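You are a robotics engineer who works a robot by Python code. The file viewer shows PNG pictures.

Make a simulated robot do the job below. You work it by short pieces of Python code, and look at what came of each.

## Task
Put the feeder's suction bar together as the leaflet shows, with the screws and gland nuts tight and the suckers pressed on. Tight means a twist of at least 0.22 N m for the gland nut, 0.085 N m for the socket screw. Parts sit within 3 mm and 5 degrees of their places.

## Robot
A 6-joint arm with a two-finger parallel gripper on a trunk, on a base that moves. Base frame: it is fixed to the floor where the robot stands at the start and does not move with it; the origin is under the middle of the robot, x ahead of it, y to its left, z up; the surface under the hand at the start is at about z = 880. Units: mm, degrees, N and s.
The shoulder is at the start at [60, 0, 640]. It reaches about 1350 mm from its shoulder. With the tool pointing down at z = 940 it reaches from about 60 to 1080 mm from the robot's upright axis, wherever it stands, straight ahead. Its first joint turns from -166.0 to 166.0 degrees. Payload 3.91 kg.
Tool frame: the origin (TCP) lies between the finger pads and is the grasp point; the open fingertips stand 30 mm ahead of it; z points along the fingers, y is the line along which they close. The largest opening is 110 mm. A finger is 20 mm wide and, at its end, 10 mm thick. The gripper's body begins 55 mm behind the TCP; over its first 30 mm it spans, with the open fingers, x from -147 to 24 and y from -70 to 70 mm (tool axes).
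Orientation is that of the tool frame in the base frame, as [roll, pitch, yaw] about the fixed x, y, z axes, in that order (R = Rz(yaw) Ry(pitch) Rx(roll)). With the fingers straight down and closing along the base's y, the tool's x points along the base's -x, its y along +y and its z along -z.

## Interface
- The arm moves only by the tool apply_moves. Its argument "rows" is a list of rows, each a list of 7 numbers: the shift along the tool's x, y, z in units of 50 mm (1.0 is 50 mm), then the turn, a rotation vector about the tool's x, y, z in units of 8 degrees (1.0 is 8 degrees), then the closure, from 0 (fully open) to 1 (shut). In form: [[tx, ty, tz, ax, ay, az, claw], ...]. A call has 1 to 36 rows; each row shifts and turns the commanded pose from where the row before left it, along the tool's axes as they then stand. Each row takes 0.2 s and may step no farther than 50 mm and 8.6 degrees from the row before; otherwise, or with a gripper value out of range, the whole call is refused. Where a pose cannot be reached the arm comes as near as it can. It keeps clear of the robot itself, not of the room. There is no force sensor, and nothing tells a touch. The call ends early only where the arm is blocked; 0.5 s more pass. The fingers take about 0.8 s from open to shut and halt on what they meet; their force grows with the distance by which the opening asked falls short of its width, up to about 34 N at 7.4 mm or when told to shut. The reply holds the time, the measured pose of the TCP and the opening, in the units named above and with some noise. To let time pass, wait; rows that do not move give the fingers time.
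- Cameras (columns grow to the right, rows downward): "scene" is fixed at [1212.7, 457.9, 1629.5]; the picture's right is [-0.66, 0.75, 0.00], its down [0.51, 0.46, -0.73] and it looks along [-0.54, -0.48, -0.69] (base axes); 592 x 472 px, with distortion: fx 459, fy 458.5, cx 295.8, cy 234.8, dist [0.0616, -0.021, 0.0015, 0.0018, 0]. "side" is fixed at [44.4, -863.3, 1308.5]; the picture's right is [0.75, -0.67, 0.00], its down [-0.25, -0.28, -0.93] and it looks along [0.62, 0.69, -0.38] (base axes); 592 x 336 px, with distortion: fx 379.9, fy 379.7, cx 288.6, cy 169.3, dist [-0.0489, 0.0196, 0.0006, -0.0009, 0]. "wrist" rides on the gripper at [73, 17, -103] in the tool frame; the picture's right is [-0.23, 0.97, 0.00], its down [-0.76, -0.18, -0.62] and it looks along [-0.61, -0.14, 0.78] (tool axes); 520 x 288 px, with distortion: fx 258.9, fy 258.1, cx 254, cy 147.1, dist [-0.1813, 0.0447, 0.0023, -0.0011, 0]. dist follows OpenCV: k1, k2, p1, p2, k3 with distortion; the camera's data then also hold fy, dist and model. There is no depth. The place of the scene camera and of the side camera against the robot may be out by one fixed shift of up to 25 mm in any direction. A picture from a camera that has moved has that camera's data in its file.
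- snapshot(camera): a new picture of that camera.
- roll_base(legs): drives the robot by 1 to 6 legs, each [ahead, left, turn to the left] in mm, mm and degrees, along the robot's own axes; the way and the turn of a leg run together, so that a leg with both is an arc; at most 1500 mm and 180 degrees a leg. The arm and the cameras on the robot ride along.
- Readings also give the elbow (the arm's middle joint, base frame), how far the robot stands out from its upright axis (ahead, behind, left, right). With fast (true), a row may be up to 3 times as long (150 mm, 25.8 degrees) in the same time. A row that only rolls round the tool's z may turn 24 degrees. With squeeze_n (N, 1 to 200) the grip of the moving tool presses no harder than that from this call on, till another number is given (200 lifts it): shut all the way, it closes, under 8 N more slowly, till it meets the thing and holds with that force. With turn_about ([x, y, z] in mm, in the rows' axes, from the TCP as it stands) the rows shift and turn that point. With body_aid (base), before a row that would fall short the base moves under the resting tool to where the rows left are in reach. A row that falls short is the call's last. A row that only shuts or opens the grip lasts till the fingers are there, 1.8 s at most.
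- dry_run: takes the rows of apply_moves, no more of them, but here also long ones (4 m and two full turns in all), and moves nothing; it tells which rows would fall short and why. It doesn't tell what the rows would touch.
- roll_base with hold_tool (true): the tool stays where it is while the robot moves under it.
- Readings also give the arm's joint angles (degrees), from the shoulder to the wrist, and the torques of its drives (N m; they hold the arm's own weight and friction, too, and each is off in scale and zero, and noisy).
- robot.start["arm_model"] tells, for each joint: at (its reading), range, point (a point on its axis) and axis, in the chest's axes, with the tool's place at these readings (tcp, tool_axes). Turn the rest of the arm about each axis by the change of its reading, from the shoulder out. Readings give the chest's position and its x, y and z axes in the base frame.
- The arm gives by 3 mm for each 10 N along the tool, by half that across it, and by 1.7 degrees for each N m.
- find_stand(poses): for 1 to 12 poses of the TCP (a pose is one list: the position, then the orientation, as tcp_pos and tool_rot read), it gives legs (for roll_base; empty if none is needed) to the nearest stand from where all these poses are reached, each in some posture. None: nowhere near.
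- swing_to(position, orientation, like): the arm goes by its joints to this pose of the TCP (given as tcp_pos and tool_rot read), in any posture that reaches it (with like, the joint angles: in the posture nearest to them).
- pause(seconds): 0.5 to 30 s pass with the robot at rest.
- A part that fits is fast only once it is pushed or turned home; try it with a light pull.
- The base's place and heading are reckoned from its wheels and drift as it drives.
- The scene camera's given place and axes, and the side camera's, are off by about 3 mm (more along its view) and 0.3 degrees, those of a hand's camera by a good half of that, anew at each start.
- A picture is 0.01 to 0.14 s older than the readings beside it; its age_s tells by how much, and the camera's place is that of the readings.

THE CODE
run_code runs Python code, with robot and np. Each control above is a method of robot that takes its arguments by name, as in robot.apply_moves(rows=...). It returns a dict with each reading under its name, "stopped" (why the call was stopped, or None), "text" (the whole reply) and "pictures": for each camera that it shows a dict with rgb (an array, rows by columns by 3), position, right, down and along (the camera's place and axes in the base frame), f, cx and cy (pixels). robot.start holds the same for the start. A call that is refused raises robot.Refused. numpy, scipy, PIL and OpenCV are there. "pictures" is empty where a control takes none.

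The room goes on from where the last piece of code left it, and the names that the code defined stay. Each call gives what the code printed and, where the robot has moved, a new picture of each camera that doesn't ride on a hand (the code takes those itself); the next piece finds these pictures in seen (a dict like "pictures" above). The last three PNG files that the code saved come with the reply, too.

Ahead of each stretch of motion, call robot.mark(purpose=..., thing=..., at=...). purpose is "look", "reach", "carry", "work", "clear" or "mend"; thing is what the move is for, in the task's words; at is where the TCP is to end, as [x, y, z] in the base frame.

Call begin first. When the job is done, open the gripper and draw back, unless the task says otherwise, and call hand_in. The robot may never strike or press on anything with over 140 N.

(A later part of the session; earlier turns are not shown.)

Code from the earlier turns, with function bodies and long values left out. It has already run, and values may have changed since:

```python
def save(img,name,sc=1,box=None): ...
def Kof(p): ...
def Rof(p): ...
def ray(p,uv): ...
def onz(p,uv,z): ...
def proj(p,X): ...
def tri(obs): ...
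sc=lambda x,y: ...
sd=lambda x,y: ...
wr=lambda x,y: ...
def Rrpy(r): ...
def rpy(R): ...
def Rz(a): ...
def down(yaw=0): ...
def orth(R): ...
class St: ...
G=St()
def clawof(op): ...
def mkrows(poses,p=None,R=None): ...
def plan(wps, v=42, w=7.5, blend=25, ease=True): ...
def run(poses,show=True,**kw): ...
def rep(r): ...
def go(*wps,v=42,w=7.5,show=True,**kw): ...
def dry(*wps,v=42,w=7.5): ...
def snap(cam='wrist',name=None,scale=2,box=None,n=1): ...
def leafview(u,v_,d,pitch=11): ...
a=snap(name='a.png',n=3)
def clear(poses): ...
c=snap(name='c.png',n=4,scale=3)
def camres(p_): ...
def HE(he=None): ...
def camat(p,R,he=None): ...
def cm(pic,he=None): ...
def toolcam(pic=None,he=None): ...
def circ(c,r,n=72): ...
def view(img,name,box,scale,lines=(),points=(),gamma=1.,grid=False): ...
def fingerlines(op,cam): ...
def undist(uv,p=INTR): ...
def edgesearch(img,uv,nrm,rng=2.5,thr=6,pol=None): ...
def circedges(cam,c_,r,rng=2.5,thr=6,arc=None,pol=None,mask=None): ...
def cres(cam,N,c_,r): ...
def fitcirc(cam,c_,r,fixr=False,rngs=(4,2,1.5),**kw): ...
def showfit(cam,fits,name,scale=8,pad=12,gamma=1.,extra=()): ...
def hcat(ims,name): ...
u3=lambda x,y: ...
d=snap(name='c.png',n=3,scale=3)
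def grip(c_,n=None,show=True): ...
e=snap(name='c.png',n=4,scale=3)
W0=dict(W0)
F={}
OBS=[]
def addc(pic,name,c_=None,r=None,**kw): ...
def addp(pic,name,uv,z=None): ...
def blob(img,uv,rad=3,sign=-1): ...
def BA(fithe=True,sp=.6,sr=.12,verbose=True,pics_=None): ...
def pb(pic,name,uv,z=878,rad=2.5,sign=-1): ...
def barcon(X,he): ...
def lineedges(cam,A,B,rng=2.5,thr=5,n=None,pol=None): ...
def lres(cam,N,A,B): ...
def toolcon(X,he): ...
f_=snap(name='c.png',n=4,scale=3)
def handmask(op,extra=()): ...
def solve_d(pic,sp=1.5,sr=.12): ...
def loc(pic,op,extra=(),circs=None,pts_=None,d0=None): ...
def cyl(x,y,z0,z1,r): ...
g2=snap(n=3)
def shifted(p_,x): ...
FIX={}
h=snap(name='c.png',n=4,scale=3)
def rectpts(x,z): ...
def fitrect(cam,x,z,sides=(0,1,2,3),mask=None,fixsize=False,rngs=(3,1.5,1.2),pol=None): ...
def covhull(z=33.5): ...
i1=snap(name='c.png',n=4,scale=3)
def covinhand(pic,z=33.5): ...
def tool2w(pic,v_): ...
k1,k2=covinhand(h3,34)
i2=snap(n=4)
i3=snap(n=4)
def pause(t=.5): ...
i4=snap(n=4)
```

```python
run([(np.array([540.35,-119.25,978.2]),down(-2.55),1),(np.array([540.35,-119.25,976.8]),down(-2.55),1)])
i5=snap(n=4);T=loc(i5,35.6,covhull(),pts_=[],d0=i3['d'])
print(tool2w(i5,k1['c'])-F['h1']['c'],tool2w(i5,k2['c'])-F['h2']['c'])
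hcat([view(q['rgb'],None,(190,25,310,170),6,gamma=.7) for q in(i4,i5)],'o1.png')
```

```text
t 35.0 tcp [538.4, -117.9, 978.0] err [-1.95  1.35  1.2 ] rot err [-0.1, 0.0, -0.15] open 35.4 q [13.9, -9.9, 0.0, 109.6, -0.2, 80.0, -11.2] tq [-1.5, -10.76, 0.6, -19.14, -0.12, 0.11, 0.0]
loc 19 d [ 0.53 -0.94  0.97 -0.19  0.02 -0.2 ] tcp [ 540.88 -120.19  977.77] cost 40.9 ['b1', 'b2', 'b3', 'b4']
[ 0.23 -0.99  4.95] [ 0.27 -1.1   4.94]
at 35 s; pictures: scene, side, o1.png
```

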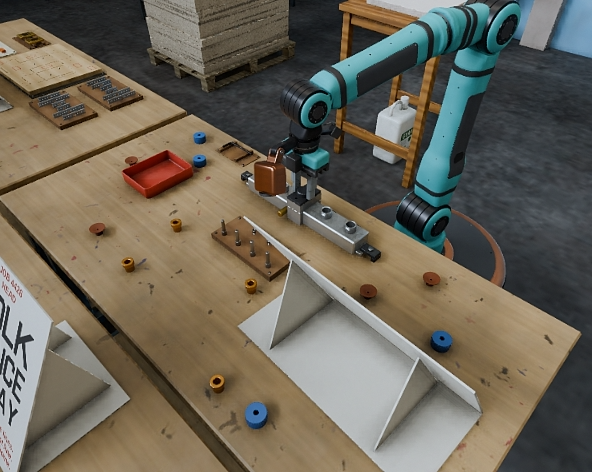

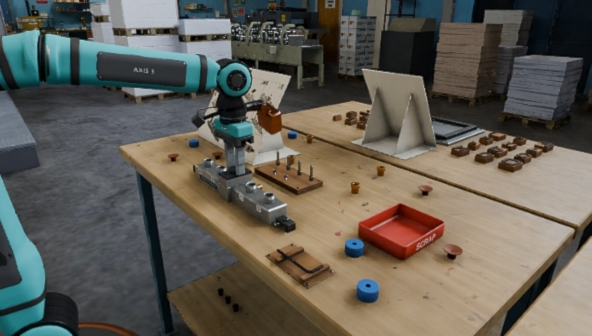

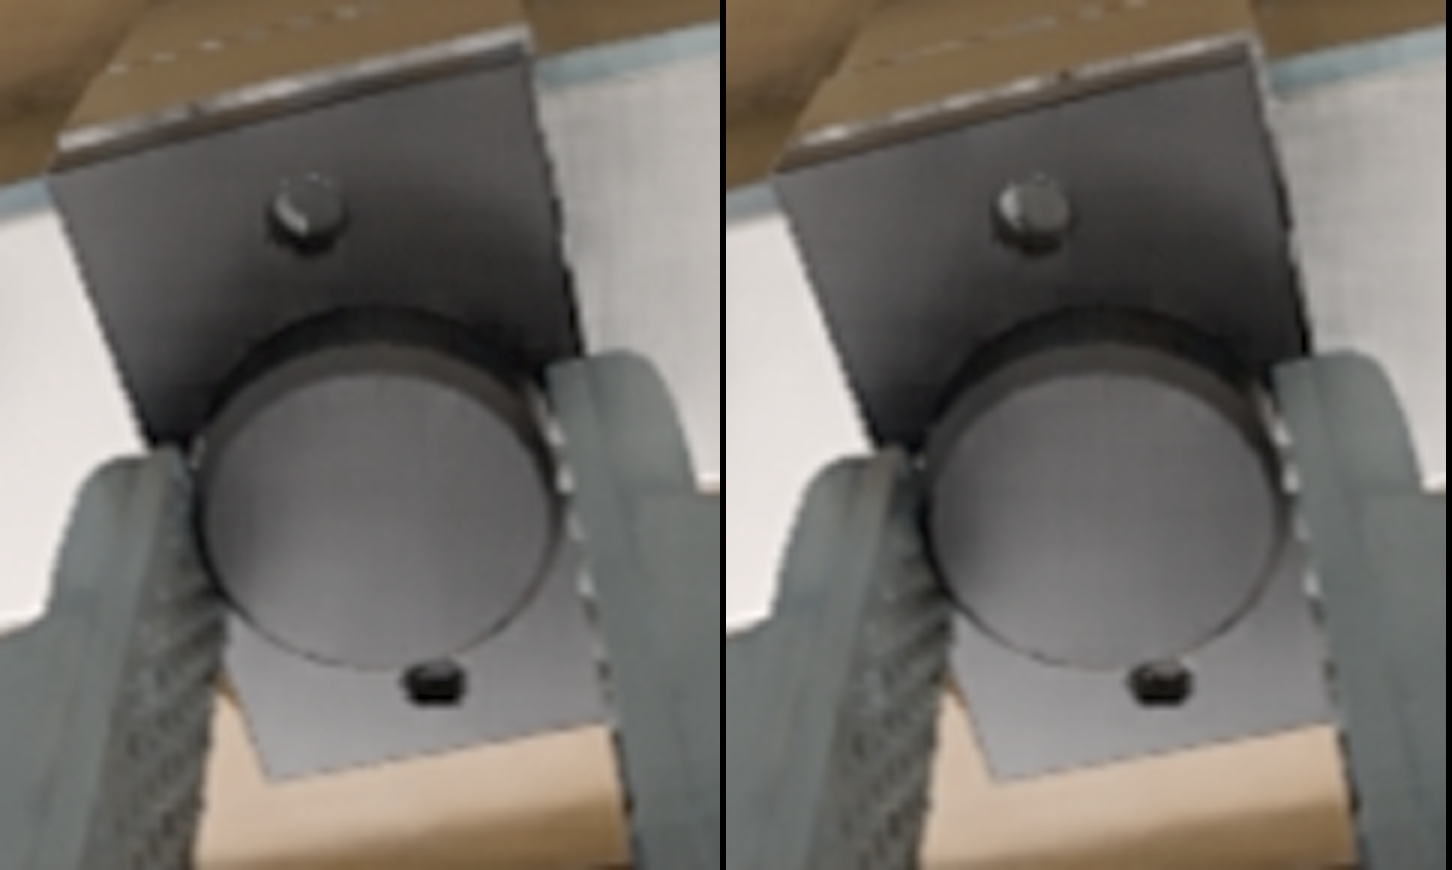

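```python
run([(np.array([540.3,-118.7,977.8]),down(-2.5),1)])
i6=snap(n=4);T=loc(i6,35.6,covhull(),pts_=[],d0=i3['d'])
print(tool2w(i6,k1['c'])-F['h1']['c'],tool2w(i6,k2['c'])-F['h2']['c'])
hcat([view(q['rgb'],None,(190,25,310,170),6,gamma=.7) for q in(i5,i6)],'o1.png')
```

```text
t 35.5 tcp [538.7, -117.6, 977.9] err [-1.6  1.1  0.1] rot err [-0.1, 0.0, -0.2] open 35.4 q [13.8, -9.9, 0.0, 109.6, -0.2, 80.1, -11.0] tq [-1.26, -11.73, 0.99, -19.87, -0.11, 0.22, -0.02]
loc 20 d [ 0.82 -1.24 -0.08 -0.18  0.03 -0.28] tcp [ 541.12 -119.94  977.72] cost 41.9 ['b1', 'b2', 'b3', 'b4']
[ 0.46 -0.73  4.9 ] [ 0.5  -0.86  4.87]
at 36 s; pictures: scene, side, o1.png
```

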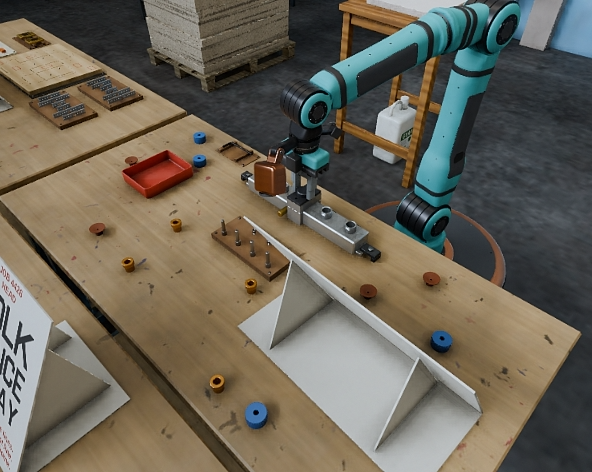

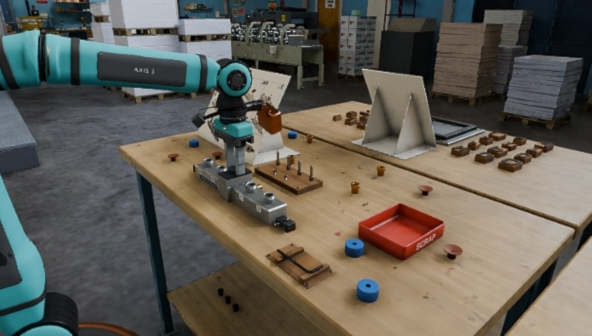

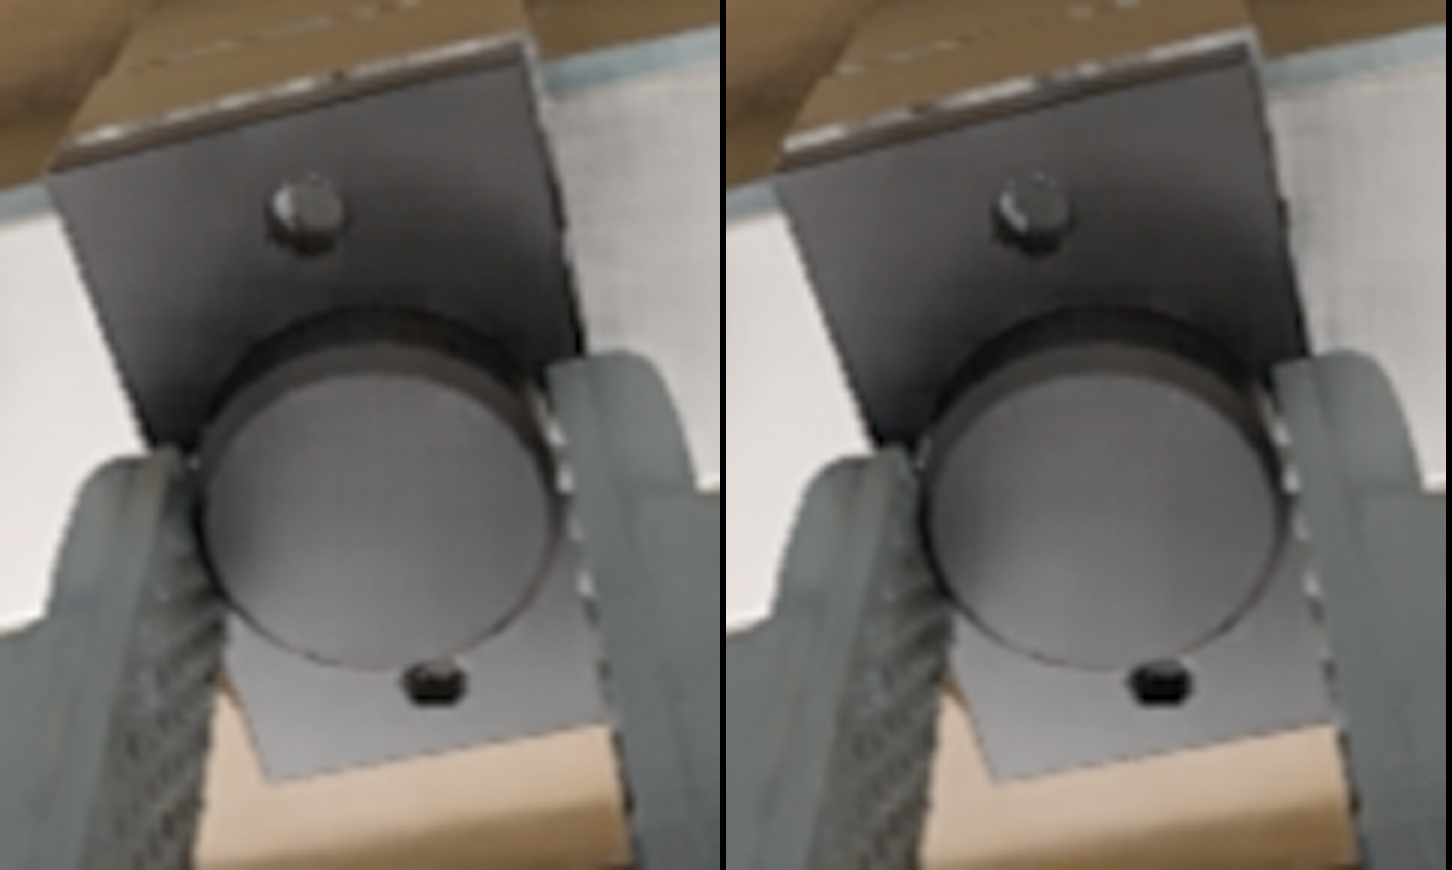

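```python
run([(np.array([540.0,-117.9,978.2]),down(-2.5),1)])
i7=snap(n=4);T=loc(i7,35.6,covhull(),pts_=[],d0=i6['d'])
print(tool2w(i7,k1['c'])-F['h1']['c'],tool2w(i7,k2['c'])-F['h2']['c'])
hcat([view(q['rgb'],None,(190,25,310,170),6,gamma=.7) for q in(i6,i7)],'o1.png')
```

```text
t 36.2 tcp [538.7, -117.8, 976.9] err [-1.3  0.1 -1.3] rot err [-0.0, 0.0, -0.2] open 35.4 q [13.8, -10.0, 0.0, 109.7, -0.1, 80.1, -11.1] tq [-1.21, -12.0, 0.49, -20.34, -0.22, 0.37, -0.04]
loc 21 d [ 0.42 -0.91 -0.44 -0.11  0.03 -0.26] tcp [ 540.42 -118.81  977.76] cost 49.1 ['b1', 'b2', 'b3', 'b4']
[-0.25  0.44  4.95] [-0.2   0.32  4.92]
at 36 s; pictures: scene, side, o1.png
```

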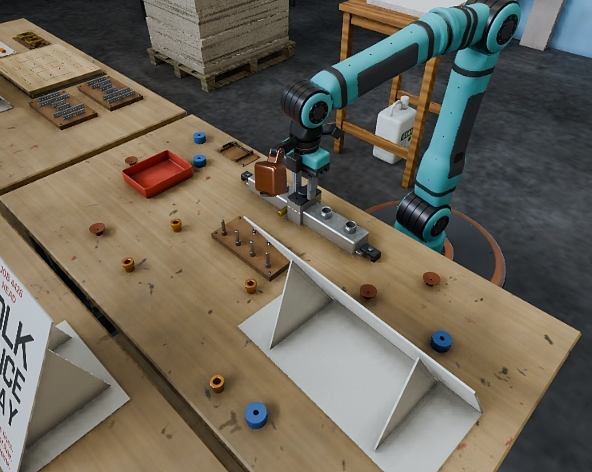

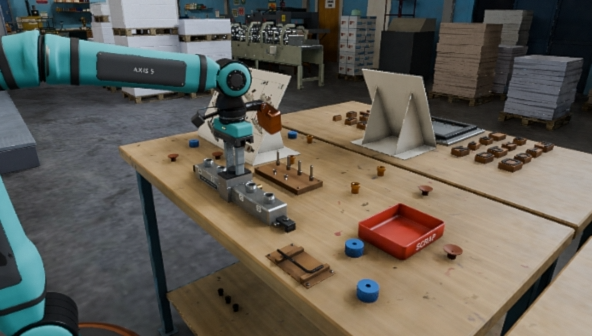

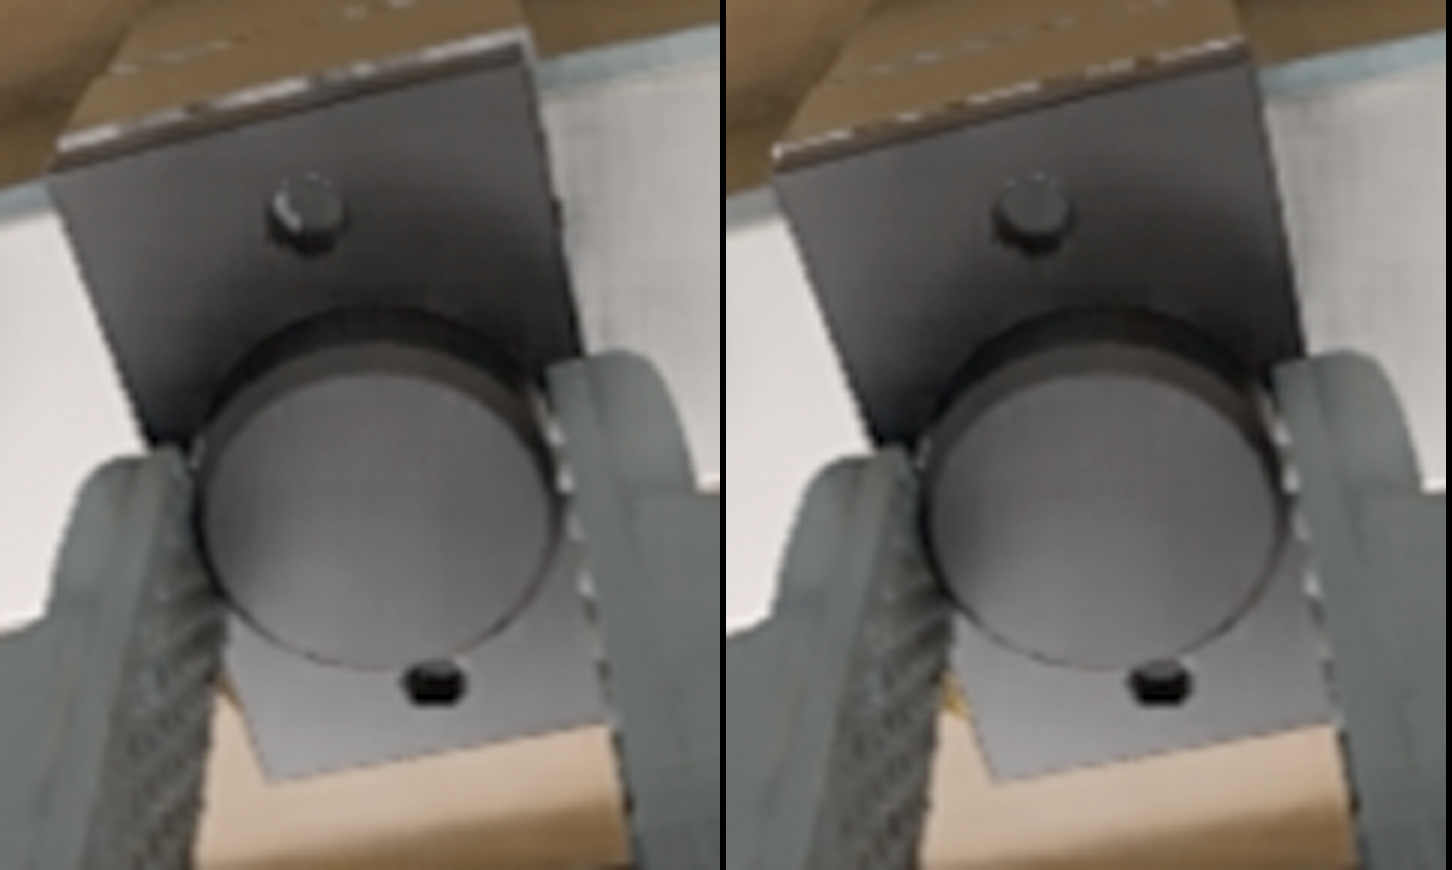

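```python
robot.mark(purpose='clear',thing='cover',at=[541,-118,1000])
grip(clawof(46))
j0=snap(n=3);loc(j0,46,covhull(),pts_=[],d0=i7['d'])
robot.mark(purpose='reach',thing='socket screw',at=[679,-151,930])
go(((541,-118,1003),),((600,-132,1008),None,clawof(30)),((660,-148,985),None,clawof(22)),((679,-151.4,955),None,clawof(22)))
j1=snap(name='c.png',n=4,scale=3)
view(W0['rgb'],'o1.png',(195,0,305,60),12);
view(j0['rgb'],'o2.png',(190,25,310,170),6,gamma=.7);
```

```text
t 36.9 tcp [538.5, -117.6, 976.8] err [-1.5  0.3 -1.4] rot err [-0.2, 0.11, 0.3] open 46.4 q [13.7, -10.0, 0.0, 109.7, -0.2, 80.2, -11.5] tq [-0.07, -12.68, 0.73, -20.47, -0.24, 0.37, -0.09]
loc 22 d [ 0.09 -0.96 -0.53 -0.14  0.03  0.23] tcp [ 540.09 -118.86  977.67] cost 39.2 ['b1', 'b2', 'b3', 'b4']
t 38.6 tcp [677.6, -150.6, 954.9] err [-1.4  0.8 -0.1] rot err [0.2, -0.01, 0.2] open 21.4 q [13.8, 4.0, 0.0, 97.7, 0.3, 78.2, -11.7] tq [-1.01, -28.83, 1.09, -20.6, -0.28, 0.32, -0.01]
at 39 s; pictures: scene, side, c.png, o1.png, o2.png
```

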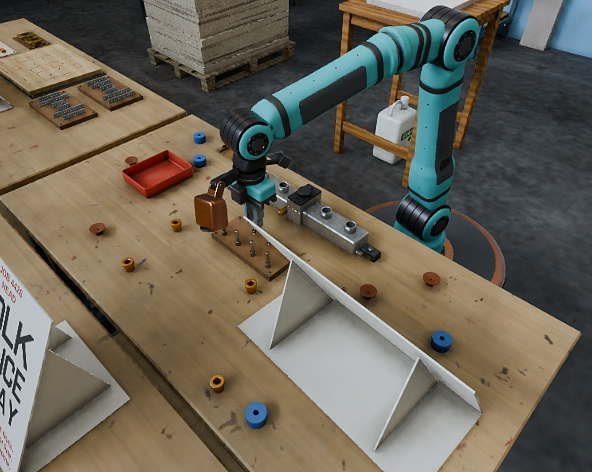

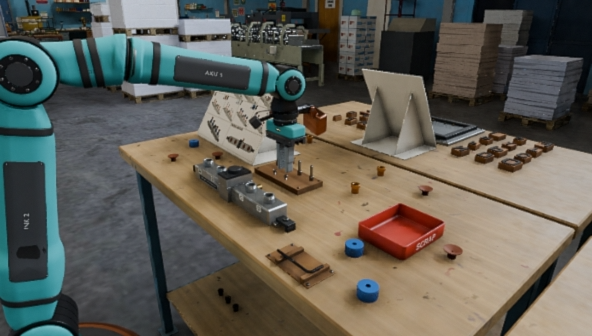

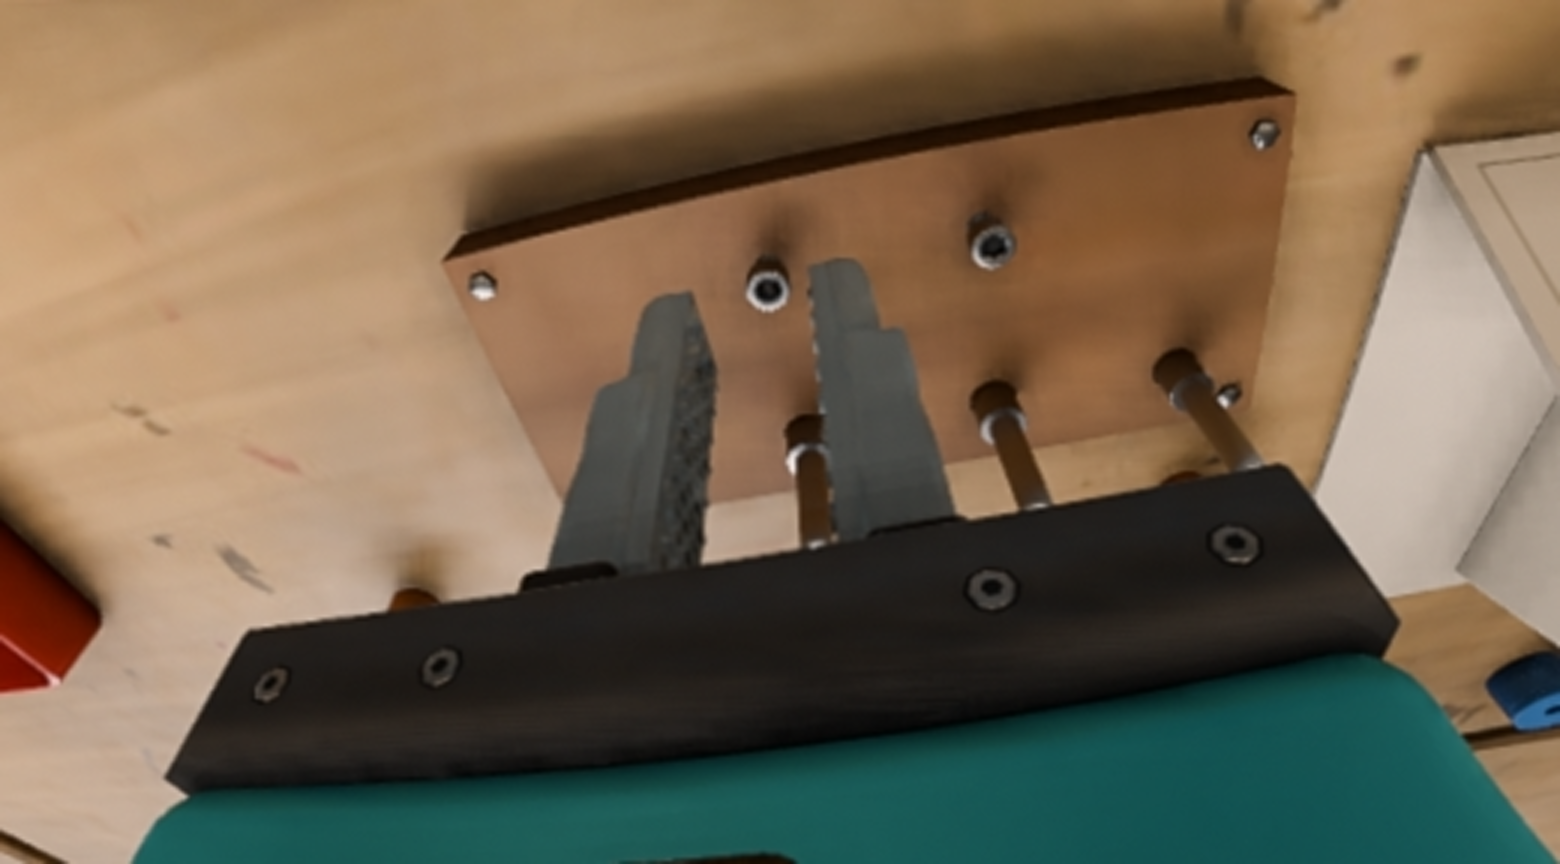

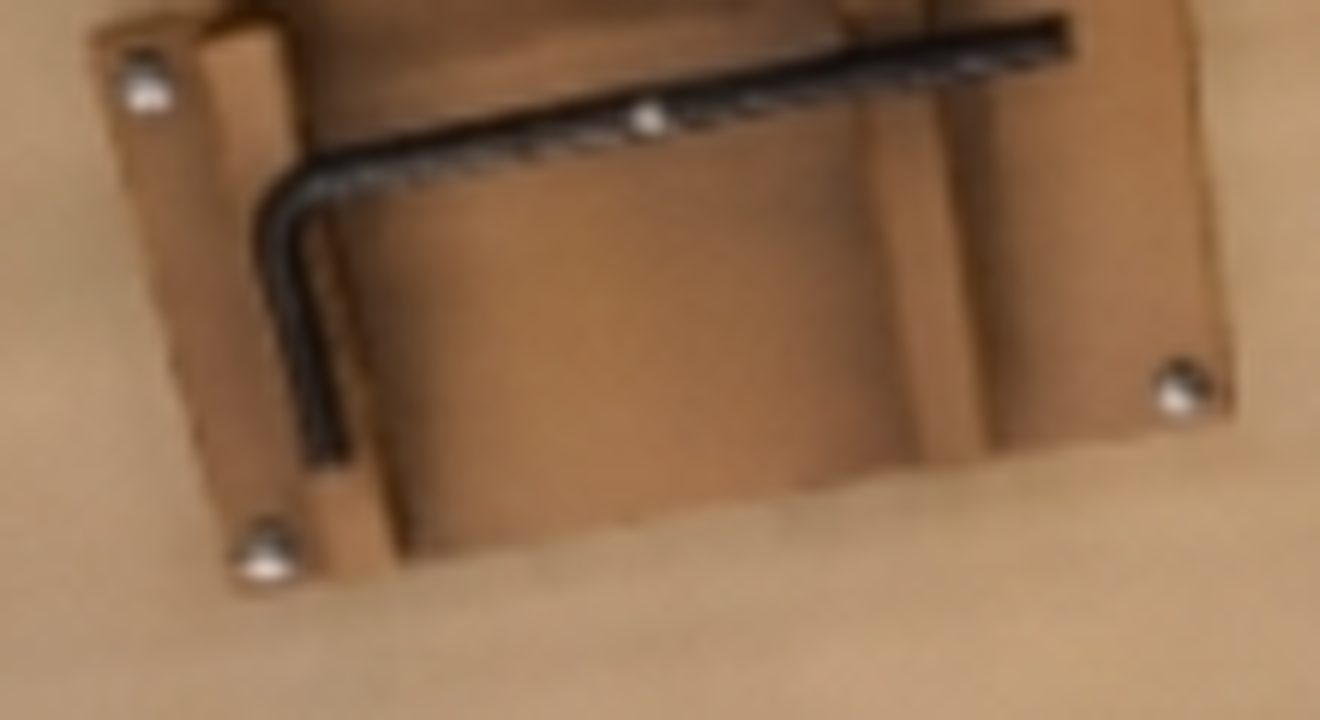

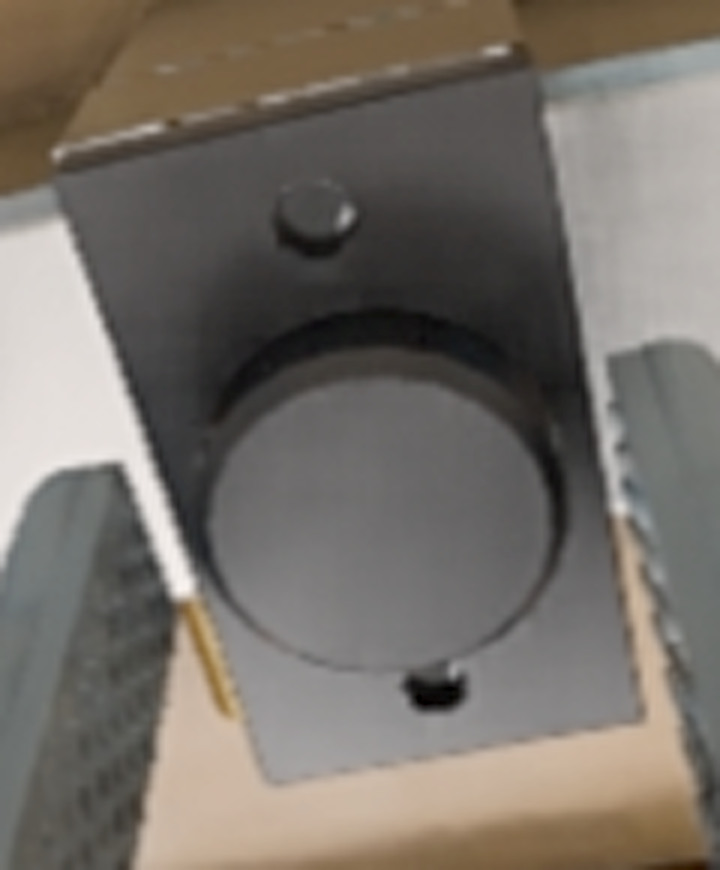

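```python
cj=cm(j0)
x,E,rm=fitrect(cj,[540.1,-119.8,-2.66,37.3,22],943.83,sides=(0,1,2),mask=handmask(46));print('cover',x,rm)
k=fitcirc(cj,[513.2,-117.8,943.83],3.5,fixr=True,rngs=(1.2,1),pol=(1,1,1),arc=(180,100));print(k['c'],F['h1']['c'])
kd=fitcirc(cj,[540.1,-119,953.8],16,rngs=(1.5,1.2));print(kd['c'],kd['r'])
# rack
for n,u,v_,r_ in [('rk1',(482,287),(367,198),1),('rk2',(1264,133),(631,187),1)]:
    pass
pb(j1,'t6',u3(1323,8),rad=3);OBS.pop()
pb(j1,'t9',u3(240,563),rad=3.5);OBS.pop()
pb(j1,'t11',u3(1405,65),rad=3);pb(e,'t11',u3(1077,367));pb(f_,'t11',u3(1191,426))
pb(j1,'t12',u3(163,541),rad=2);pb(a,'t12',wr(195,275),rad=1.5);OBS.pop();OBS.pop()
cj1=cm(j1)
for n,u in(('sc1',(768,289)),('sc2',(993,246))): pb(j1,n,u3(*u),rad=2.2)
# rack top corners
for n,u,v_ in [('rA',(444,262),(357,186)),('rB',(1295,96),(642,175))]:
    addp(j1,n,u3(*u),892);addp(a,n,wr(*v_))
pb(e,'sc1',u3(700,511),rad=1.3);OBS.pop()
keep=[W0,a,e,c,d,f_,h,j1,g2]
BA(sp=.8,sr=.15,pics_=keep)
cj1=cm(j1);fs=[fitcirc(cj1,F[n]['c'],5,rngs=(1.5,1.2),pol=(-1,-1,-1)) for n in('sc1','sc2')]
showfit(cj1,fs,'o1.png',10,pad=20);
```

```text
cover [ 796.26 -131.43   -2.72  294.95   22.1 ] 0.18732708802830852
[ 513.07 -118.24  943.83] [ 513.11 -118.61  938.83]
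[ 540.76 -119.55  953.8 ] 16.152545205409144
cost 260.16459879082515 1450 he [ 0.35  0.26  0.09  0.01 -0.08  0.07] sd [0.32 0.18 0.53 0.06 0.11 0.07]
pic 6 [ 1.44  0.39 -0.68 -0.11  0.06  0.07]
pic -1 [ 0.28 -0.05 -0.61 -0.11 -0.05 -0.09]
pic 0 [-0.2  -0.79  1.83 -0.05 -0.09 -0.18]
pic 4 [-0.45 -1.13 -0.36 -0.02 -0.01  0.04]
pic 2 [-0.78  0.07 -0.12 -0.04  0.05  0.02]
pic 7 [-0.83  0.22 -0.51 -0.08  0.08  0.1 ]
pic 11 [-0.44  0.41  1.18 -0.02  0.01  0.09]
pic 12 [ 0.97  0.48  0.02 -0.01 -0.04  0.02]
pic 23 [ 0.03  0.4  -0.75  0.02 -0.02 -0.04]
b1 [ 533.42 -264.2   934.17] r 10.15 sd [0.49 0.47 0.68] 5
b2 [ 536.83 -191.4   934.26] r 10.31 sd [0.44 0.4  0.69] 5
b3 [543.32 -48.11 934.19] r 10.28 sd [0.4  0.42 0.69] 4
b4 [546.75  24.82 934.25] r 10.20 sd [0.41 0.54 0.69] 4
c1 [542.97 378.44 880.37] r 3.44 sd [ 2.15  5.18 19.22] 1
c2 [580.1  338.96 880.41] r 3.45 sd [ 5.42  8.41 17.34] 1
cd [561.46 358.61 891.39] r 16.03 sd [ 4.06  7.28 18.12] 1
h1 [ 512.85 -118.35  939.2 ] r 0.00 sd [0.4  0.39 0.76] 4
h2 [ 566.8  -120.85  939.21] r 0.00 sd [0.45 0.39 0.75] 3
rA [ 659.41 -223.74  892.08] r 0.00 sd [1.07 1.13 2.39] 2
rB [669.18 -26.64 893.53] r 0.00 sd [0.68 0.72 1.2 ] 2
sC [653.65 154.   886.85] r 0.00 sd [0.7  0.57 1.24] 3
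sD [535.77 234.05 889.63] r 0.00 sd [0.77 0.9  1.71] 2
sc1 [ 683.74 -151.54  903.31] r 0.00 sd [0.66 0.46 0.93] 3
sc2 [ 686.44 -101.72  902.97] r 0.00 sd [0.67 0.43 0.95] 4
t1 [491.02 259.29 876.72] r 0.00 sd [0.62 0.56 0.74] 3
t11 [673.    13.29 876.74] r 0.00 sd [0.61 0.59 0.74] 3
t2 [504.33 334.2  876.76] r 0.00 sd [0.6  0.63 0.74] 3
t3 [515.27 327.9  876.75] r 0.00 sd [0.58 0.62 0.74] 3
t4 [551.85 288.56 876.74] r 0.00 sd [0.51 0.57 0.74] 2
t5 [668.6  101.92 876.74] r 0.00 sd [0.65 0.78 0.74] 2
t6 [654.16  -8.14 876.74] r 0.00 sd [0.59 0.55 0.74] 2
t8 [ 595.37 -421.6   876.72] r 0.00 sd [0.74 0.75 0.74] 3
t9 [ 747.69 -375.02  876.75] r 0.00 sd [0.99 0.75 0.74] 2
well [ 539.79 -119.56  939.2 ] r 13.89 sd [0.41 0.37 0.75] 4
bad []
  c [ 683.39 -150.96  903.31] r 4.72 rms 0.29 n 31
  c [ 685.94 -100.76  902.97] r 4.91 rms 0.21 n 26
at 39 s; pictures: o1.png
```

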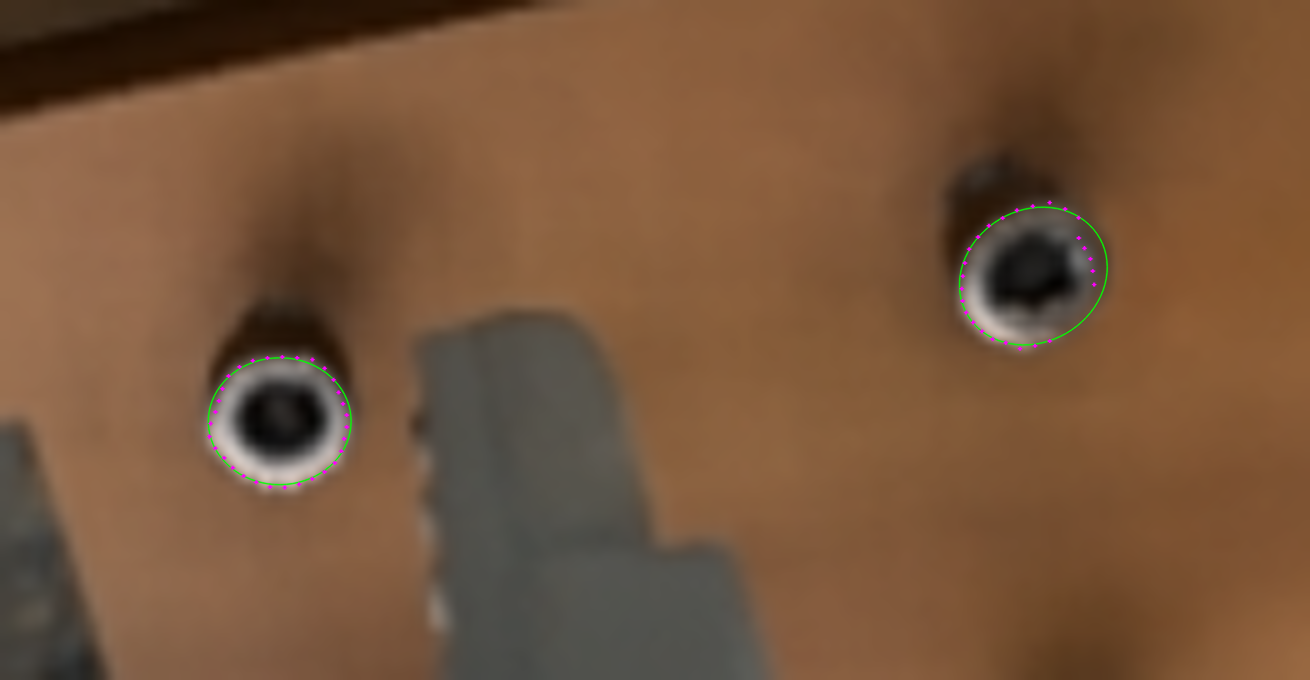

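```python
go(((678.0,-150.7,929.3),None,clawof(17)),v=14)
k0=snap(n=4)
def locrack(pic,names=('sc2',),d0=None):
    cam=cm(pic)
    for n in names:
        addp(pic,n,blob(pic['rgb'],proj(cam,F[n]['c']),2.2*165/np.linalg.norm(F[n]['c']-cam['position'])))
    solve_d(pic,sp=.7);print('d',pic['d'],'tcp',pic['cmd'][0]+pic['d'][:3])
locrack(k0,('sc2','t11'))
tc=toolcam(k0);f1=fitcirc(tc,[-5.5,0,26],4.8,rngs=(2.5,1.2),pol=(-1,-1,-1),mask=handmask(15));showfit(tc,[f1],'o1.png',10,pad=35);
```

```text
t 40.0 tcp [677.9, -149.4, 928.3] err [-0.1  1.3 -1. ] rot err [0.2, 0.09, 0.2] open 16.6 q [13.8, 4.3, 0.0, 100.0, 0.3, 75.6, -11.7] tq [-0.77, -28.47, 0.59, -19.7, -0.26, 0.32, -0.01]
d [ 0.4   0.2  -0.53  0.01  0.01 -0.12] tcp [ 678.4  -150.5   928.77]
  c [-5.66 -0.74 26.  ] r 4.77 rms 0.17 n 27
at 40 s; pictures: scene, side, o1.png
```

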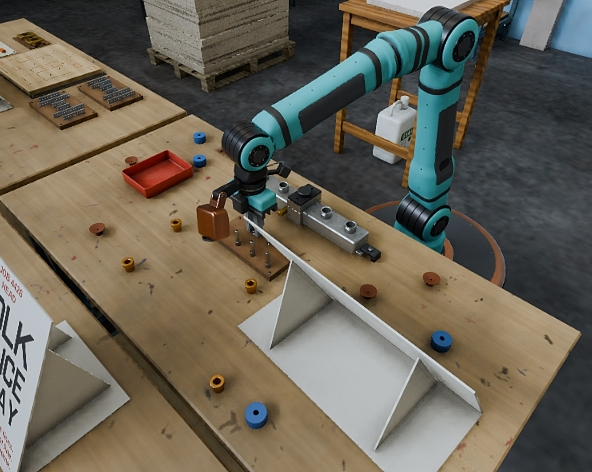

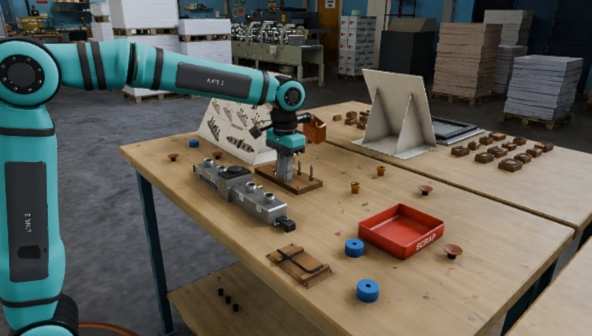

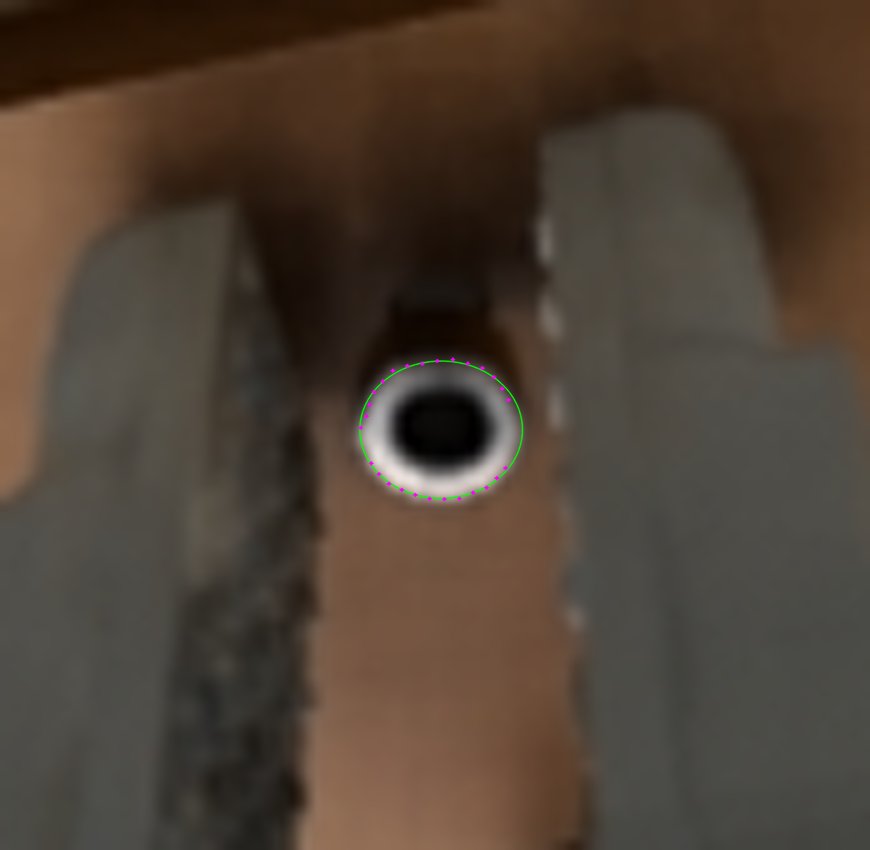

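```python
grip(1,200)
k1_=snap(n=3)
robot.mark(purpose='carry',thing='socket screw',at=[507.2,-117.4,985])
go(((678,-150.7,955),),v=14,show=False)
go(((660,-147,1010),),((540,-123,1022),),((507.2,-117.6,1012),),((507.2,-117.6,1003),))
k2_=snap(name='c.png',n=6,scale=3);loc(k2_,10,pts_=[],d0=[0,0,0,0,0,0])
hcat([view(q['rgb'],None,(225,70,285,140),12,gamma=.7) for q in(k1_,k2_)],'o1.png')
```

```text
t 40.6 tcp [677.6, -149.6, 930.4] err [-0.4  1.1  1.1] rot err [-0.01, -0.2, 0.3] open 8.4 q [13.6, 4.2, 0.0, 100.1, 0.1, 75.3, -11.5] tq [-0.54, -28.58, 0.46, -20.03, -0.44, 0.28, -0.01]
t 43.5 tcp [506.6, -115.5, 1003.7] err [-0.6  2.1  0.7] rot err [-0.01, -0.2, 0.3] open 8.4 q [14.6, -13.2, 0.0, 109.9, 0.0, 82.9, -12.4] tq [-0.61, -9.57, 0.54, -20.65, -0.36, 0.23, -0.03]
loc 26 d [ 1.27  0.23  0.   -0.05  0.01  0.22] tcp [ 508.47 -117.37 1003.  ] cost 32.6 ['b1', 'b2', 'b3', 'b4']
at 44 s; pictures: scene, side, c.png, o1.png
```

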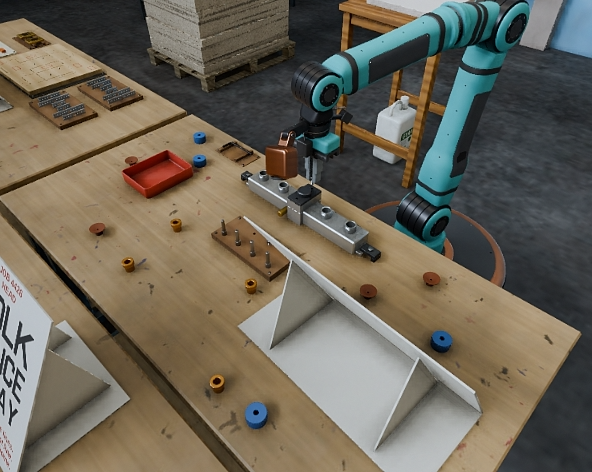

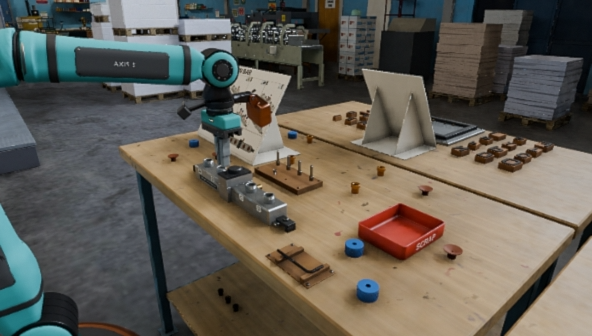

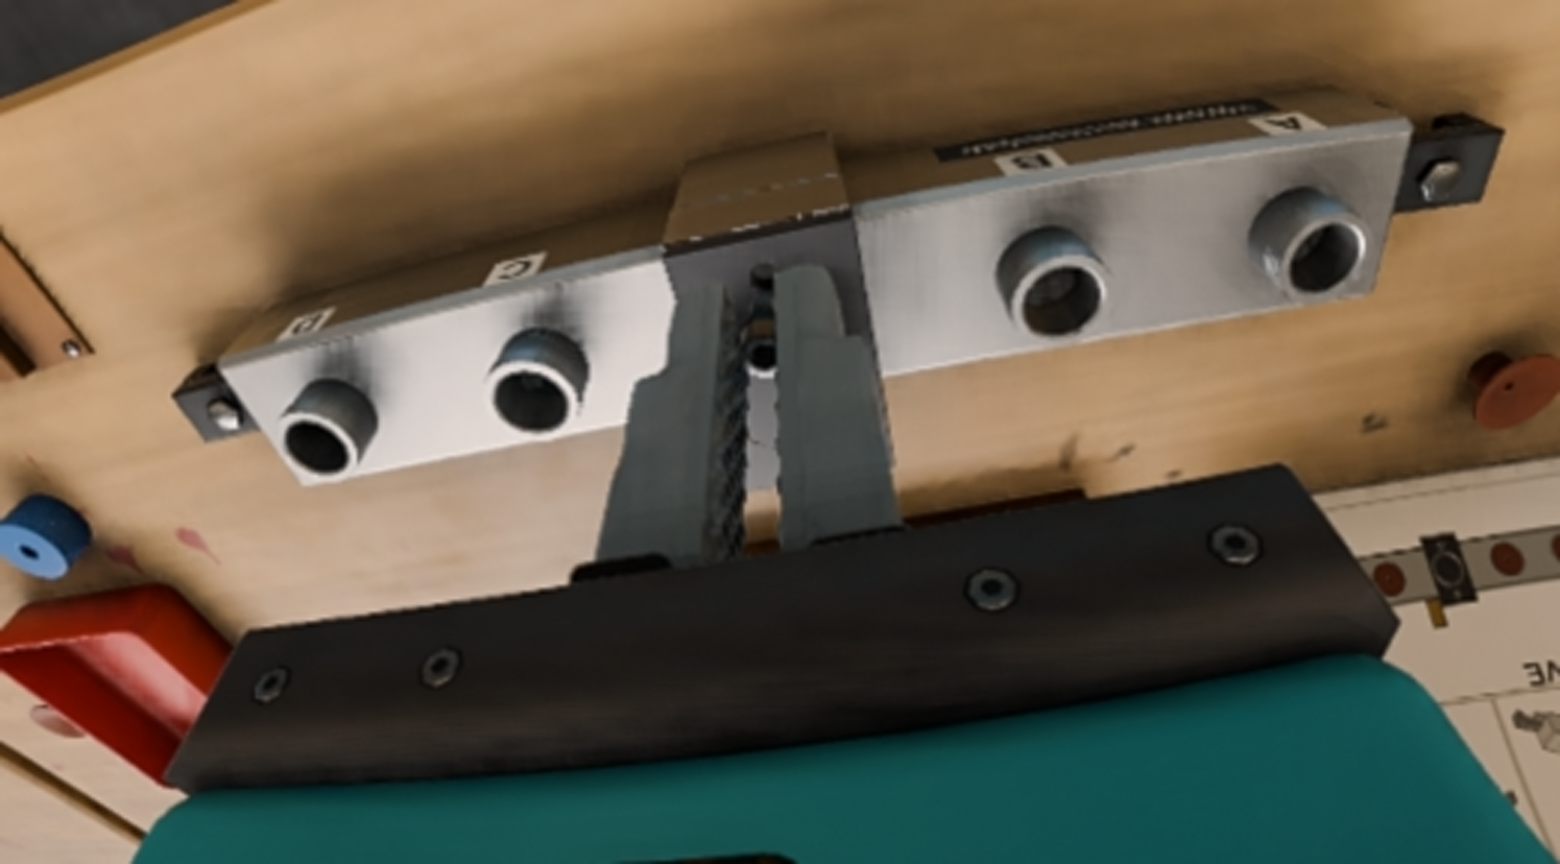

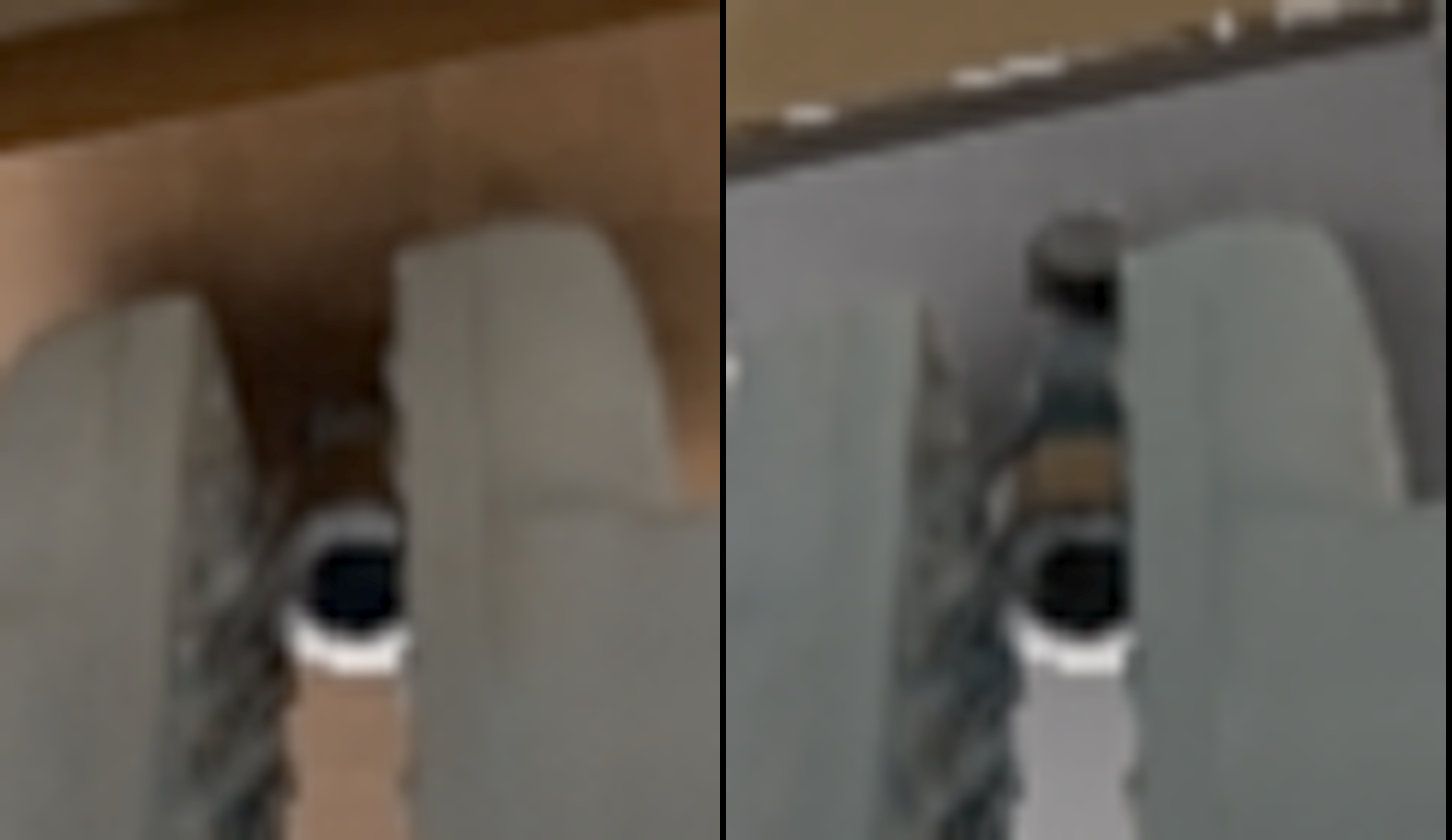

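```python
tc=toolcam(k2_)
fh=fitcirc(tc,[-5.7,-.7,26.3],4.77,fixr=True,rngs=(1.5,1),pol=(-1,-1,-1),arc=(180,60));print(fh['c'])
fh2=fitcirc(toolcam(k1_),[-5.7,-.7,26.3],2.8,rngs=(1.5,1),pol=(1,1,1),mask=lambda e_:e_[:,0]<257.5);print(fh2['c'],fh2['r'])
sx,sy=fh['c'][:2]
L_=[proj(tc,circ([sx,sy,26.3],5))]+[proj(tc,circ([sx,sy,32.3+l],3))for l in(12,16,20)]
ck=cm(k2_)
im1=view(k2_['rgb'],None,(235,80,275,130),16,L_+[proj(ck,circ([*F['h1']['c'][:2],944.2],3.45))],gamma=.6);im2=view(k2_['rgb'],None,(235,80,275,130),16,gamma=.6)
hcat([im1,im2],'o1.png')
sp_=snap('side',n=6);ss_=snap('scene',n=6)
ims=[]
for p_,nm in((sp_,'side'),(ss_,'scene')):
    cam=shifted(p_,FIX[nm]);u=proj(cam,tool2w(k2_,[sx,sy,40]))
    ims.append(view(p_['rgb'],None,(u[0]-18,u[1]-18,u[0]+18,u[1]+18),20,[],[proj(cam,[tool2w(k2_,[sx,sy,32.3+l]) for l in(0,12,16,20)])],gamma=.7))
hcat(ims,'o2.png')
```

```text
[-5.91 -0.91 26.3 ]
[-6.03 -0.82 26.3 ] 2.9750597314077125
at 44 s; pictures: o1.png, o2.png
```

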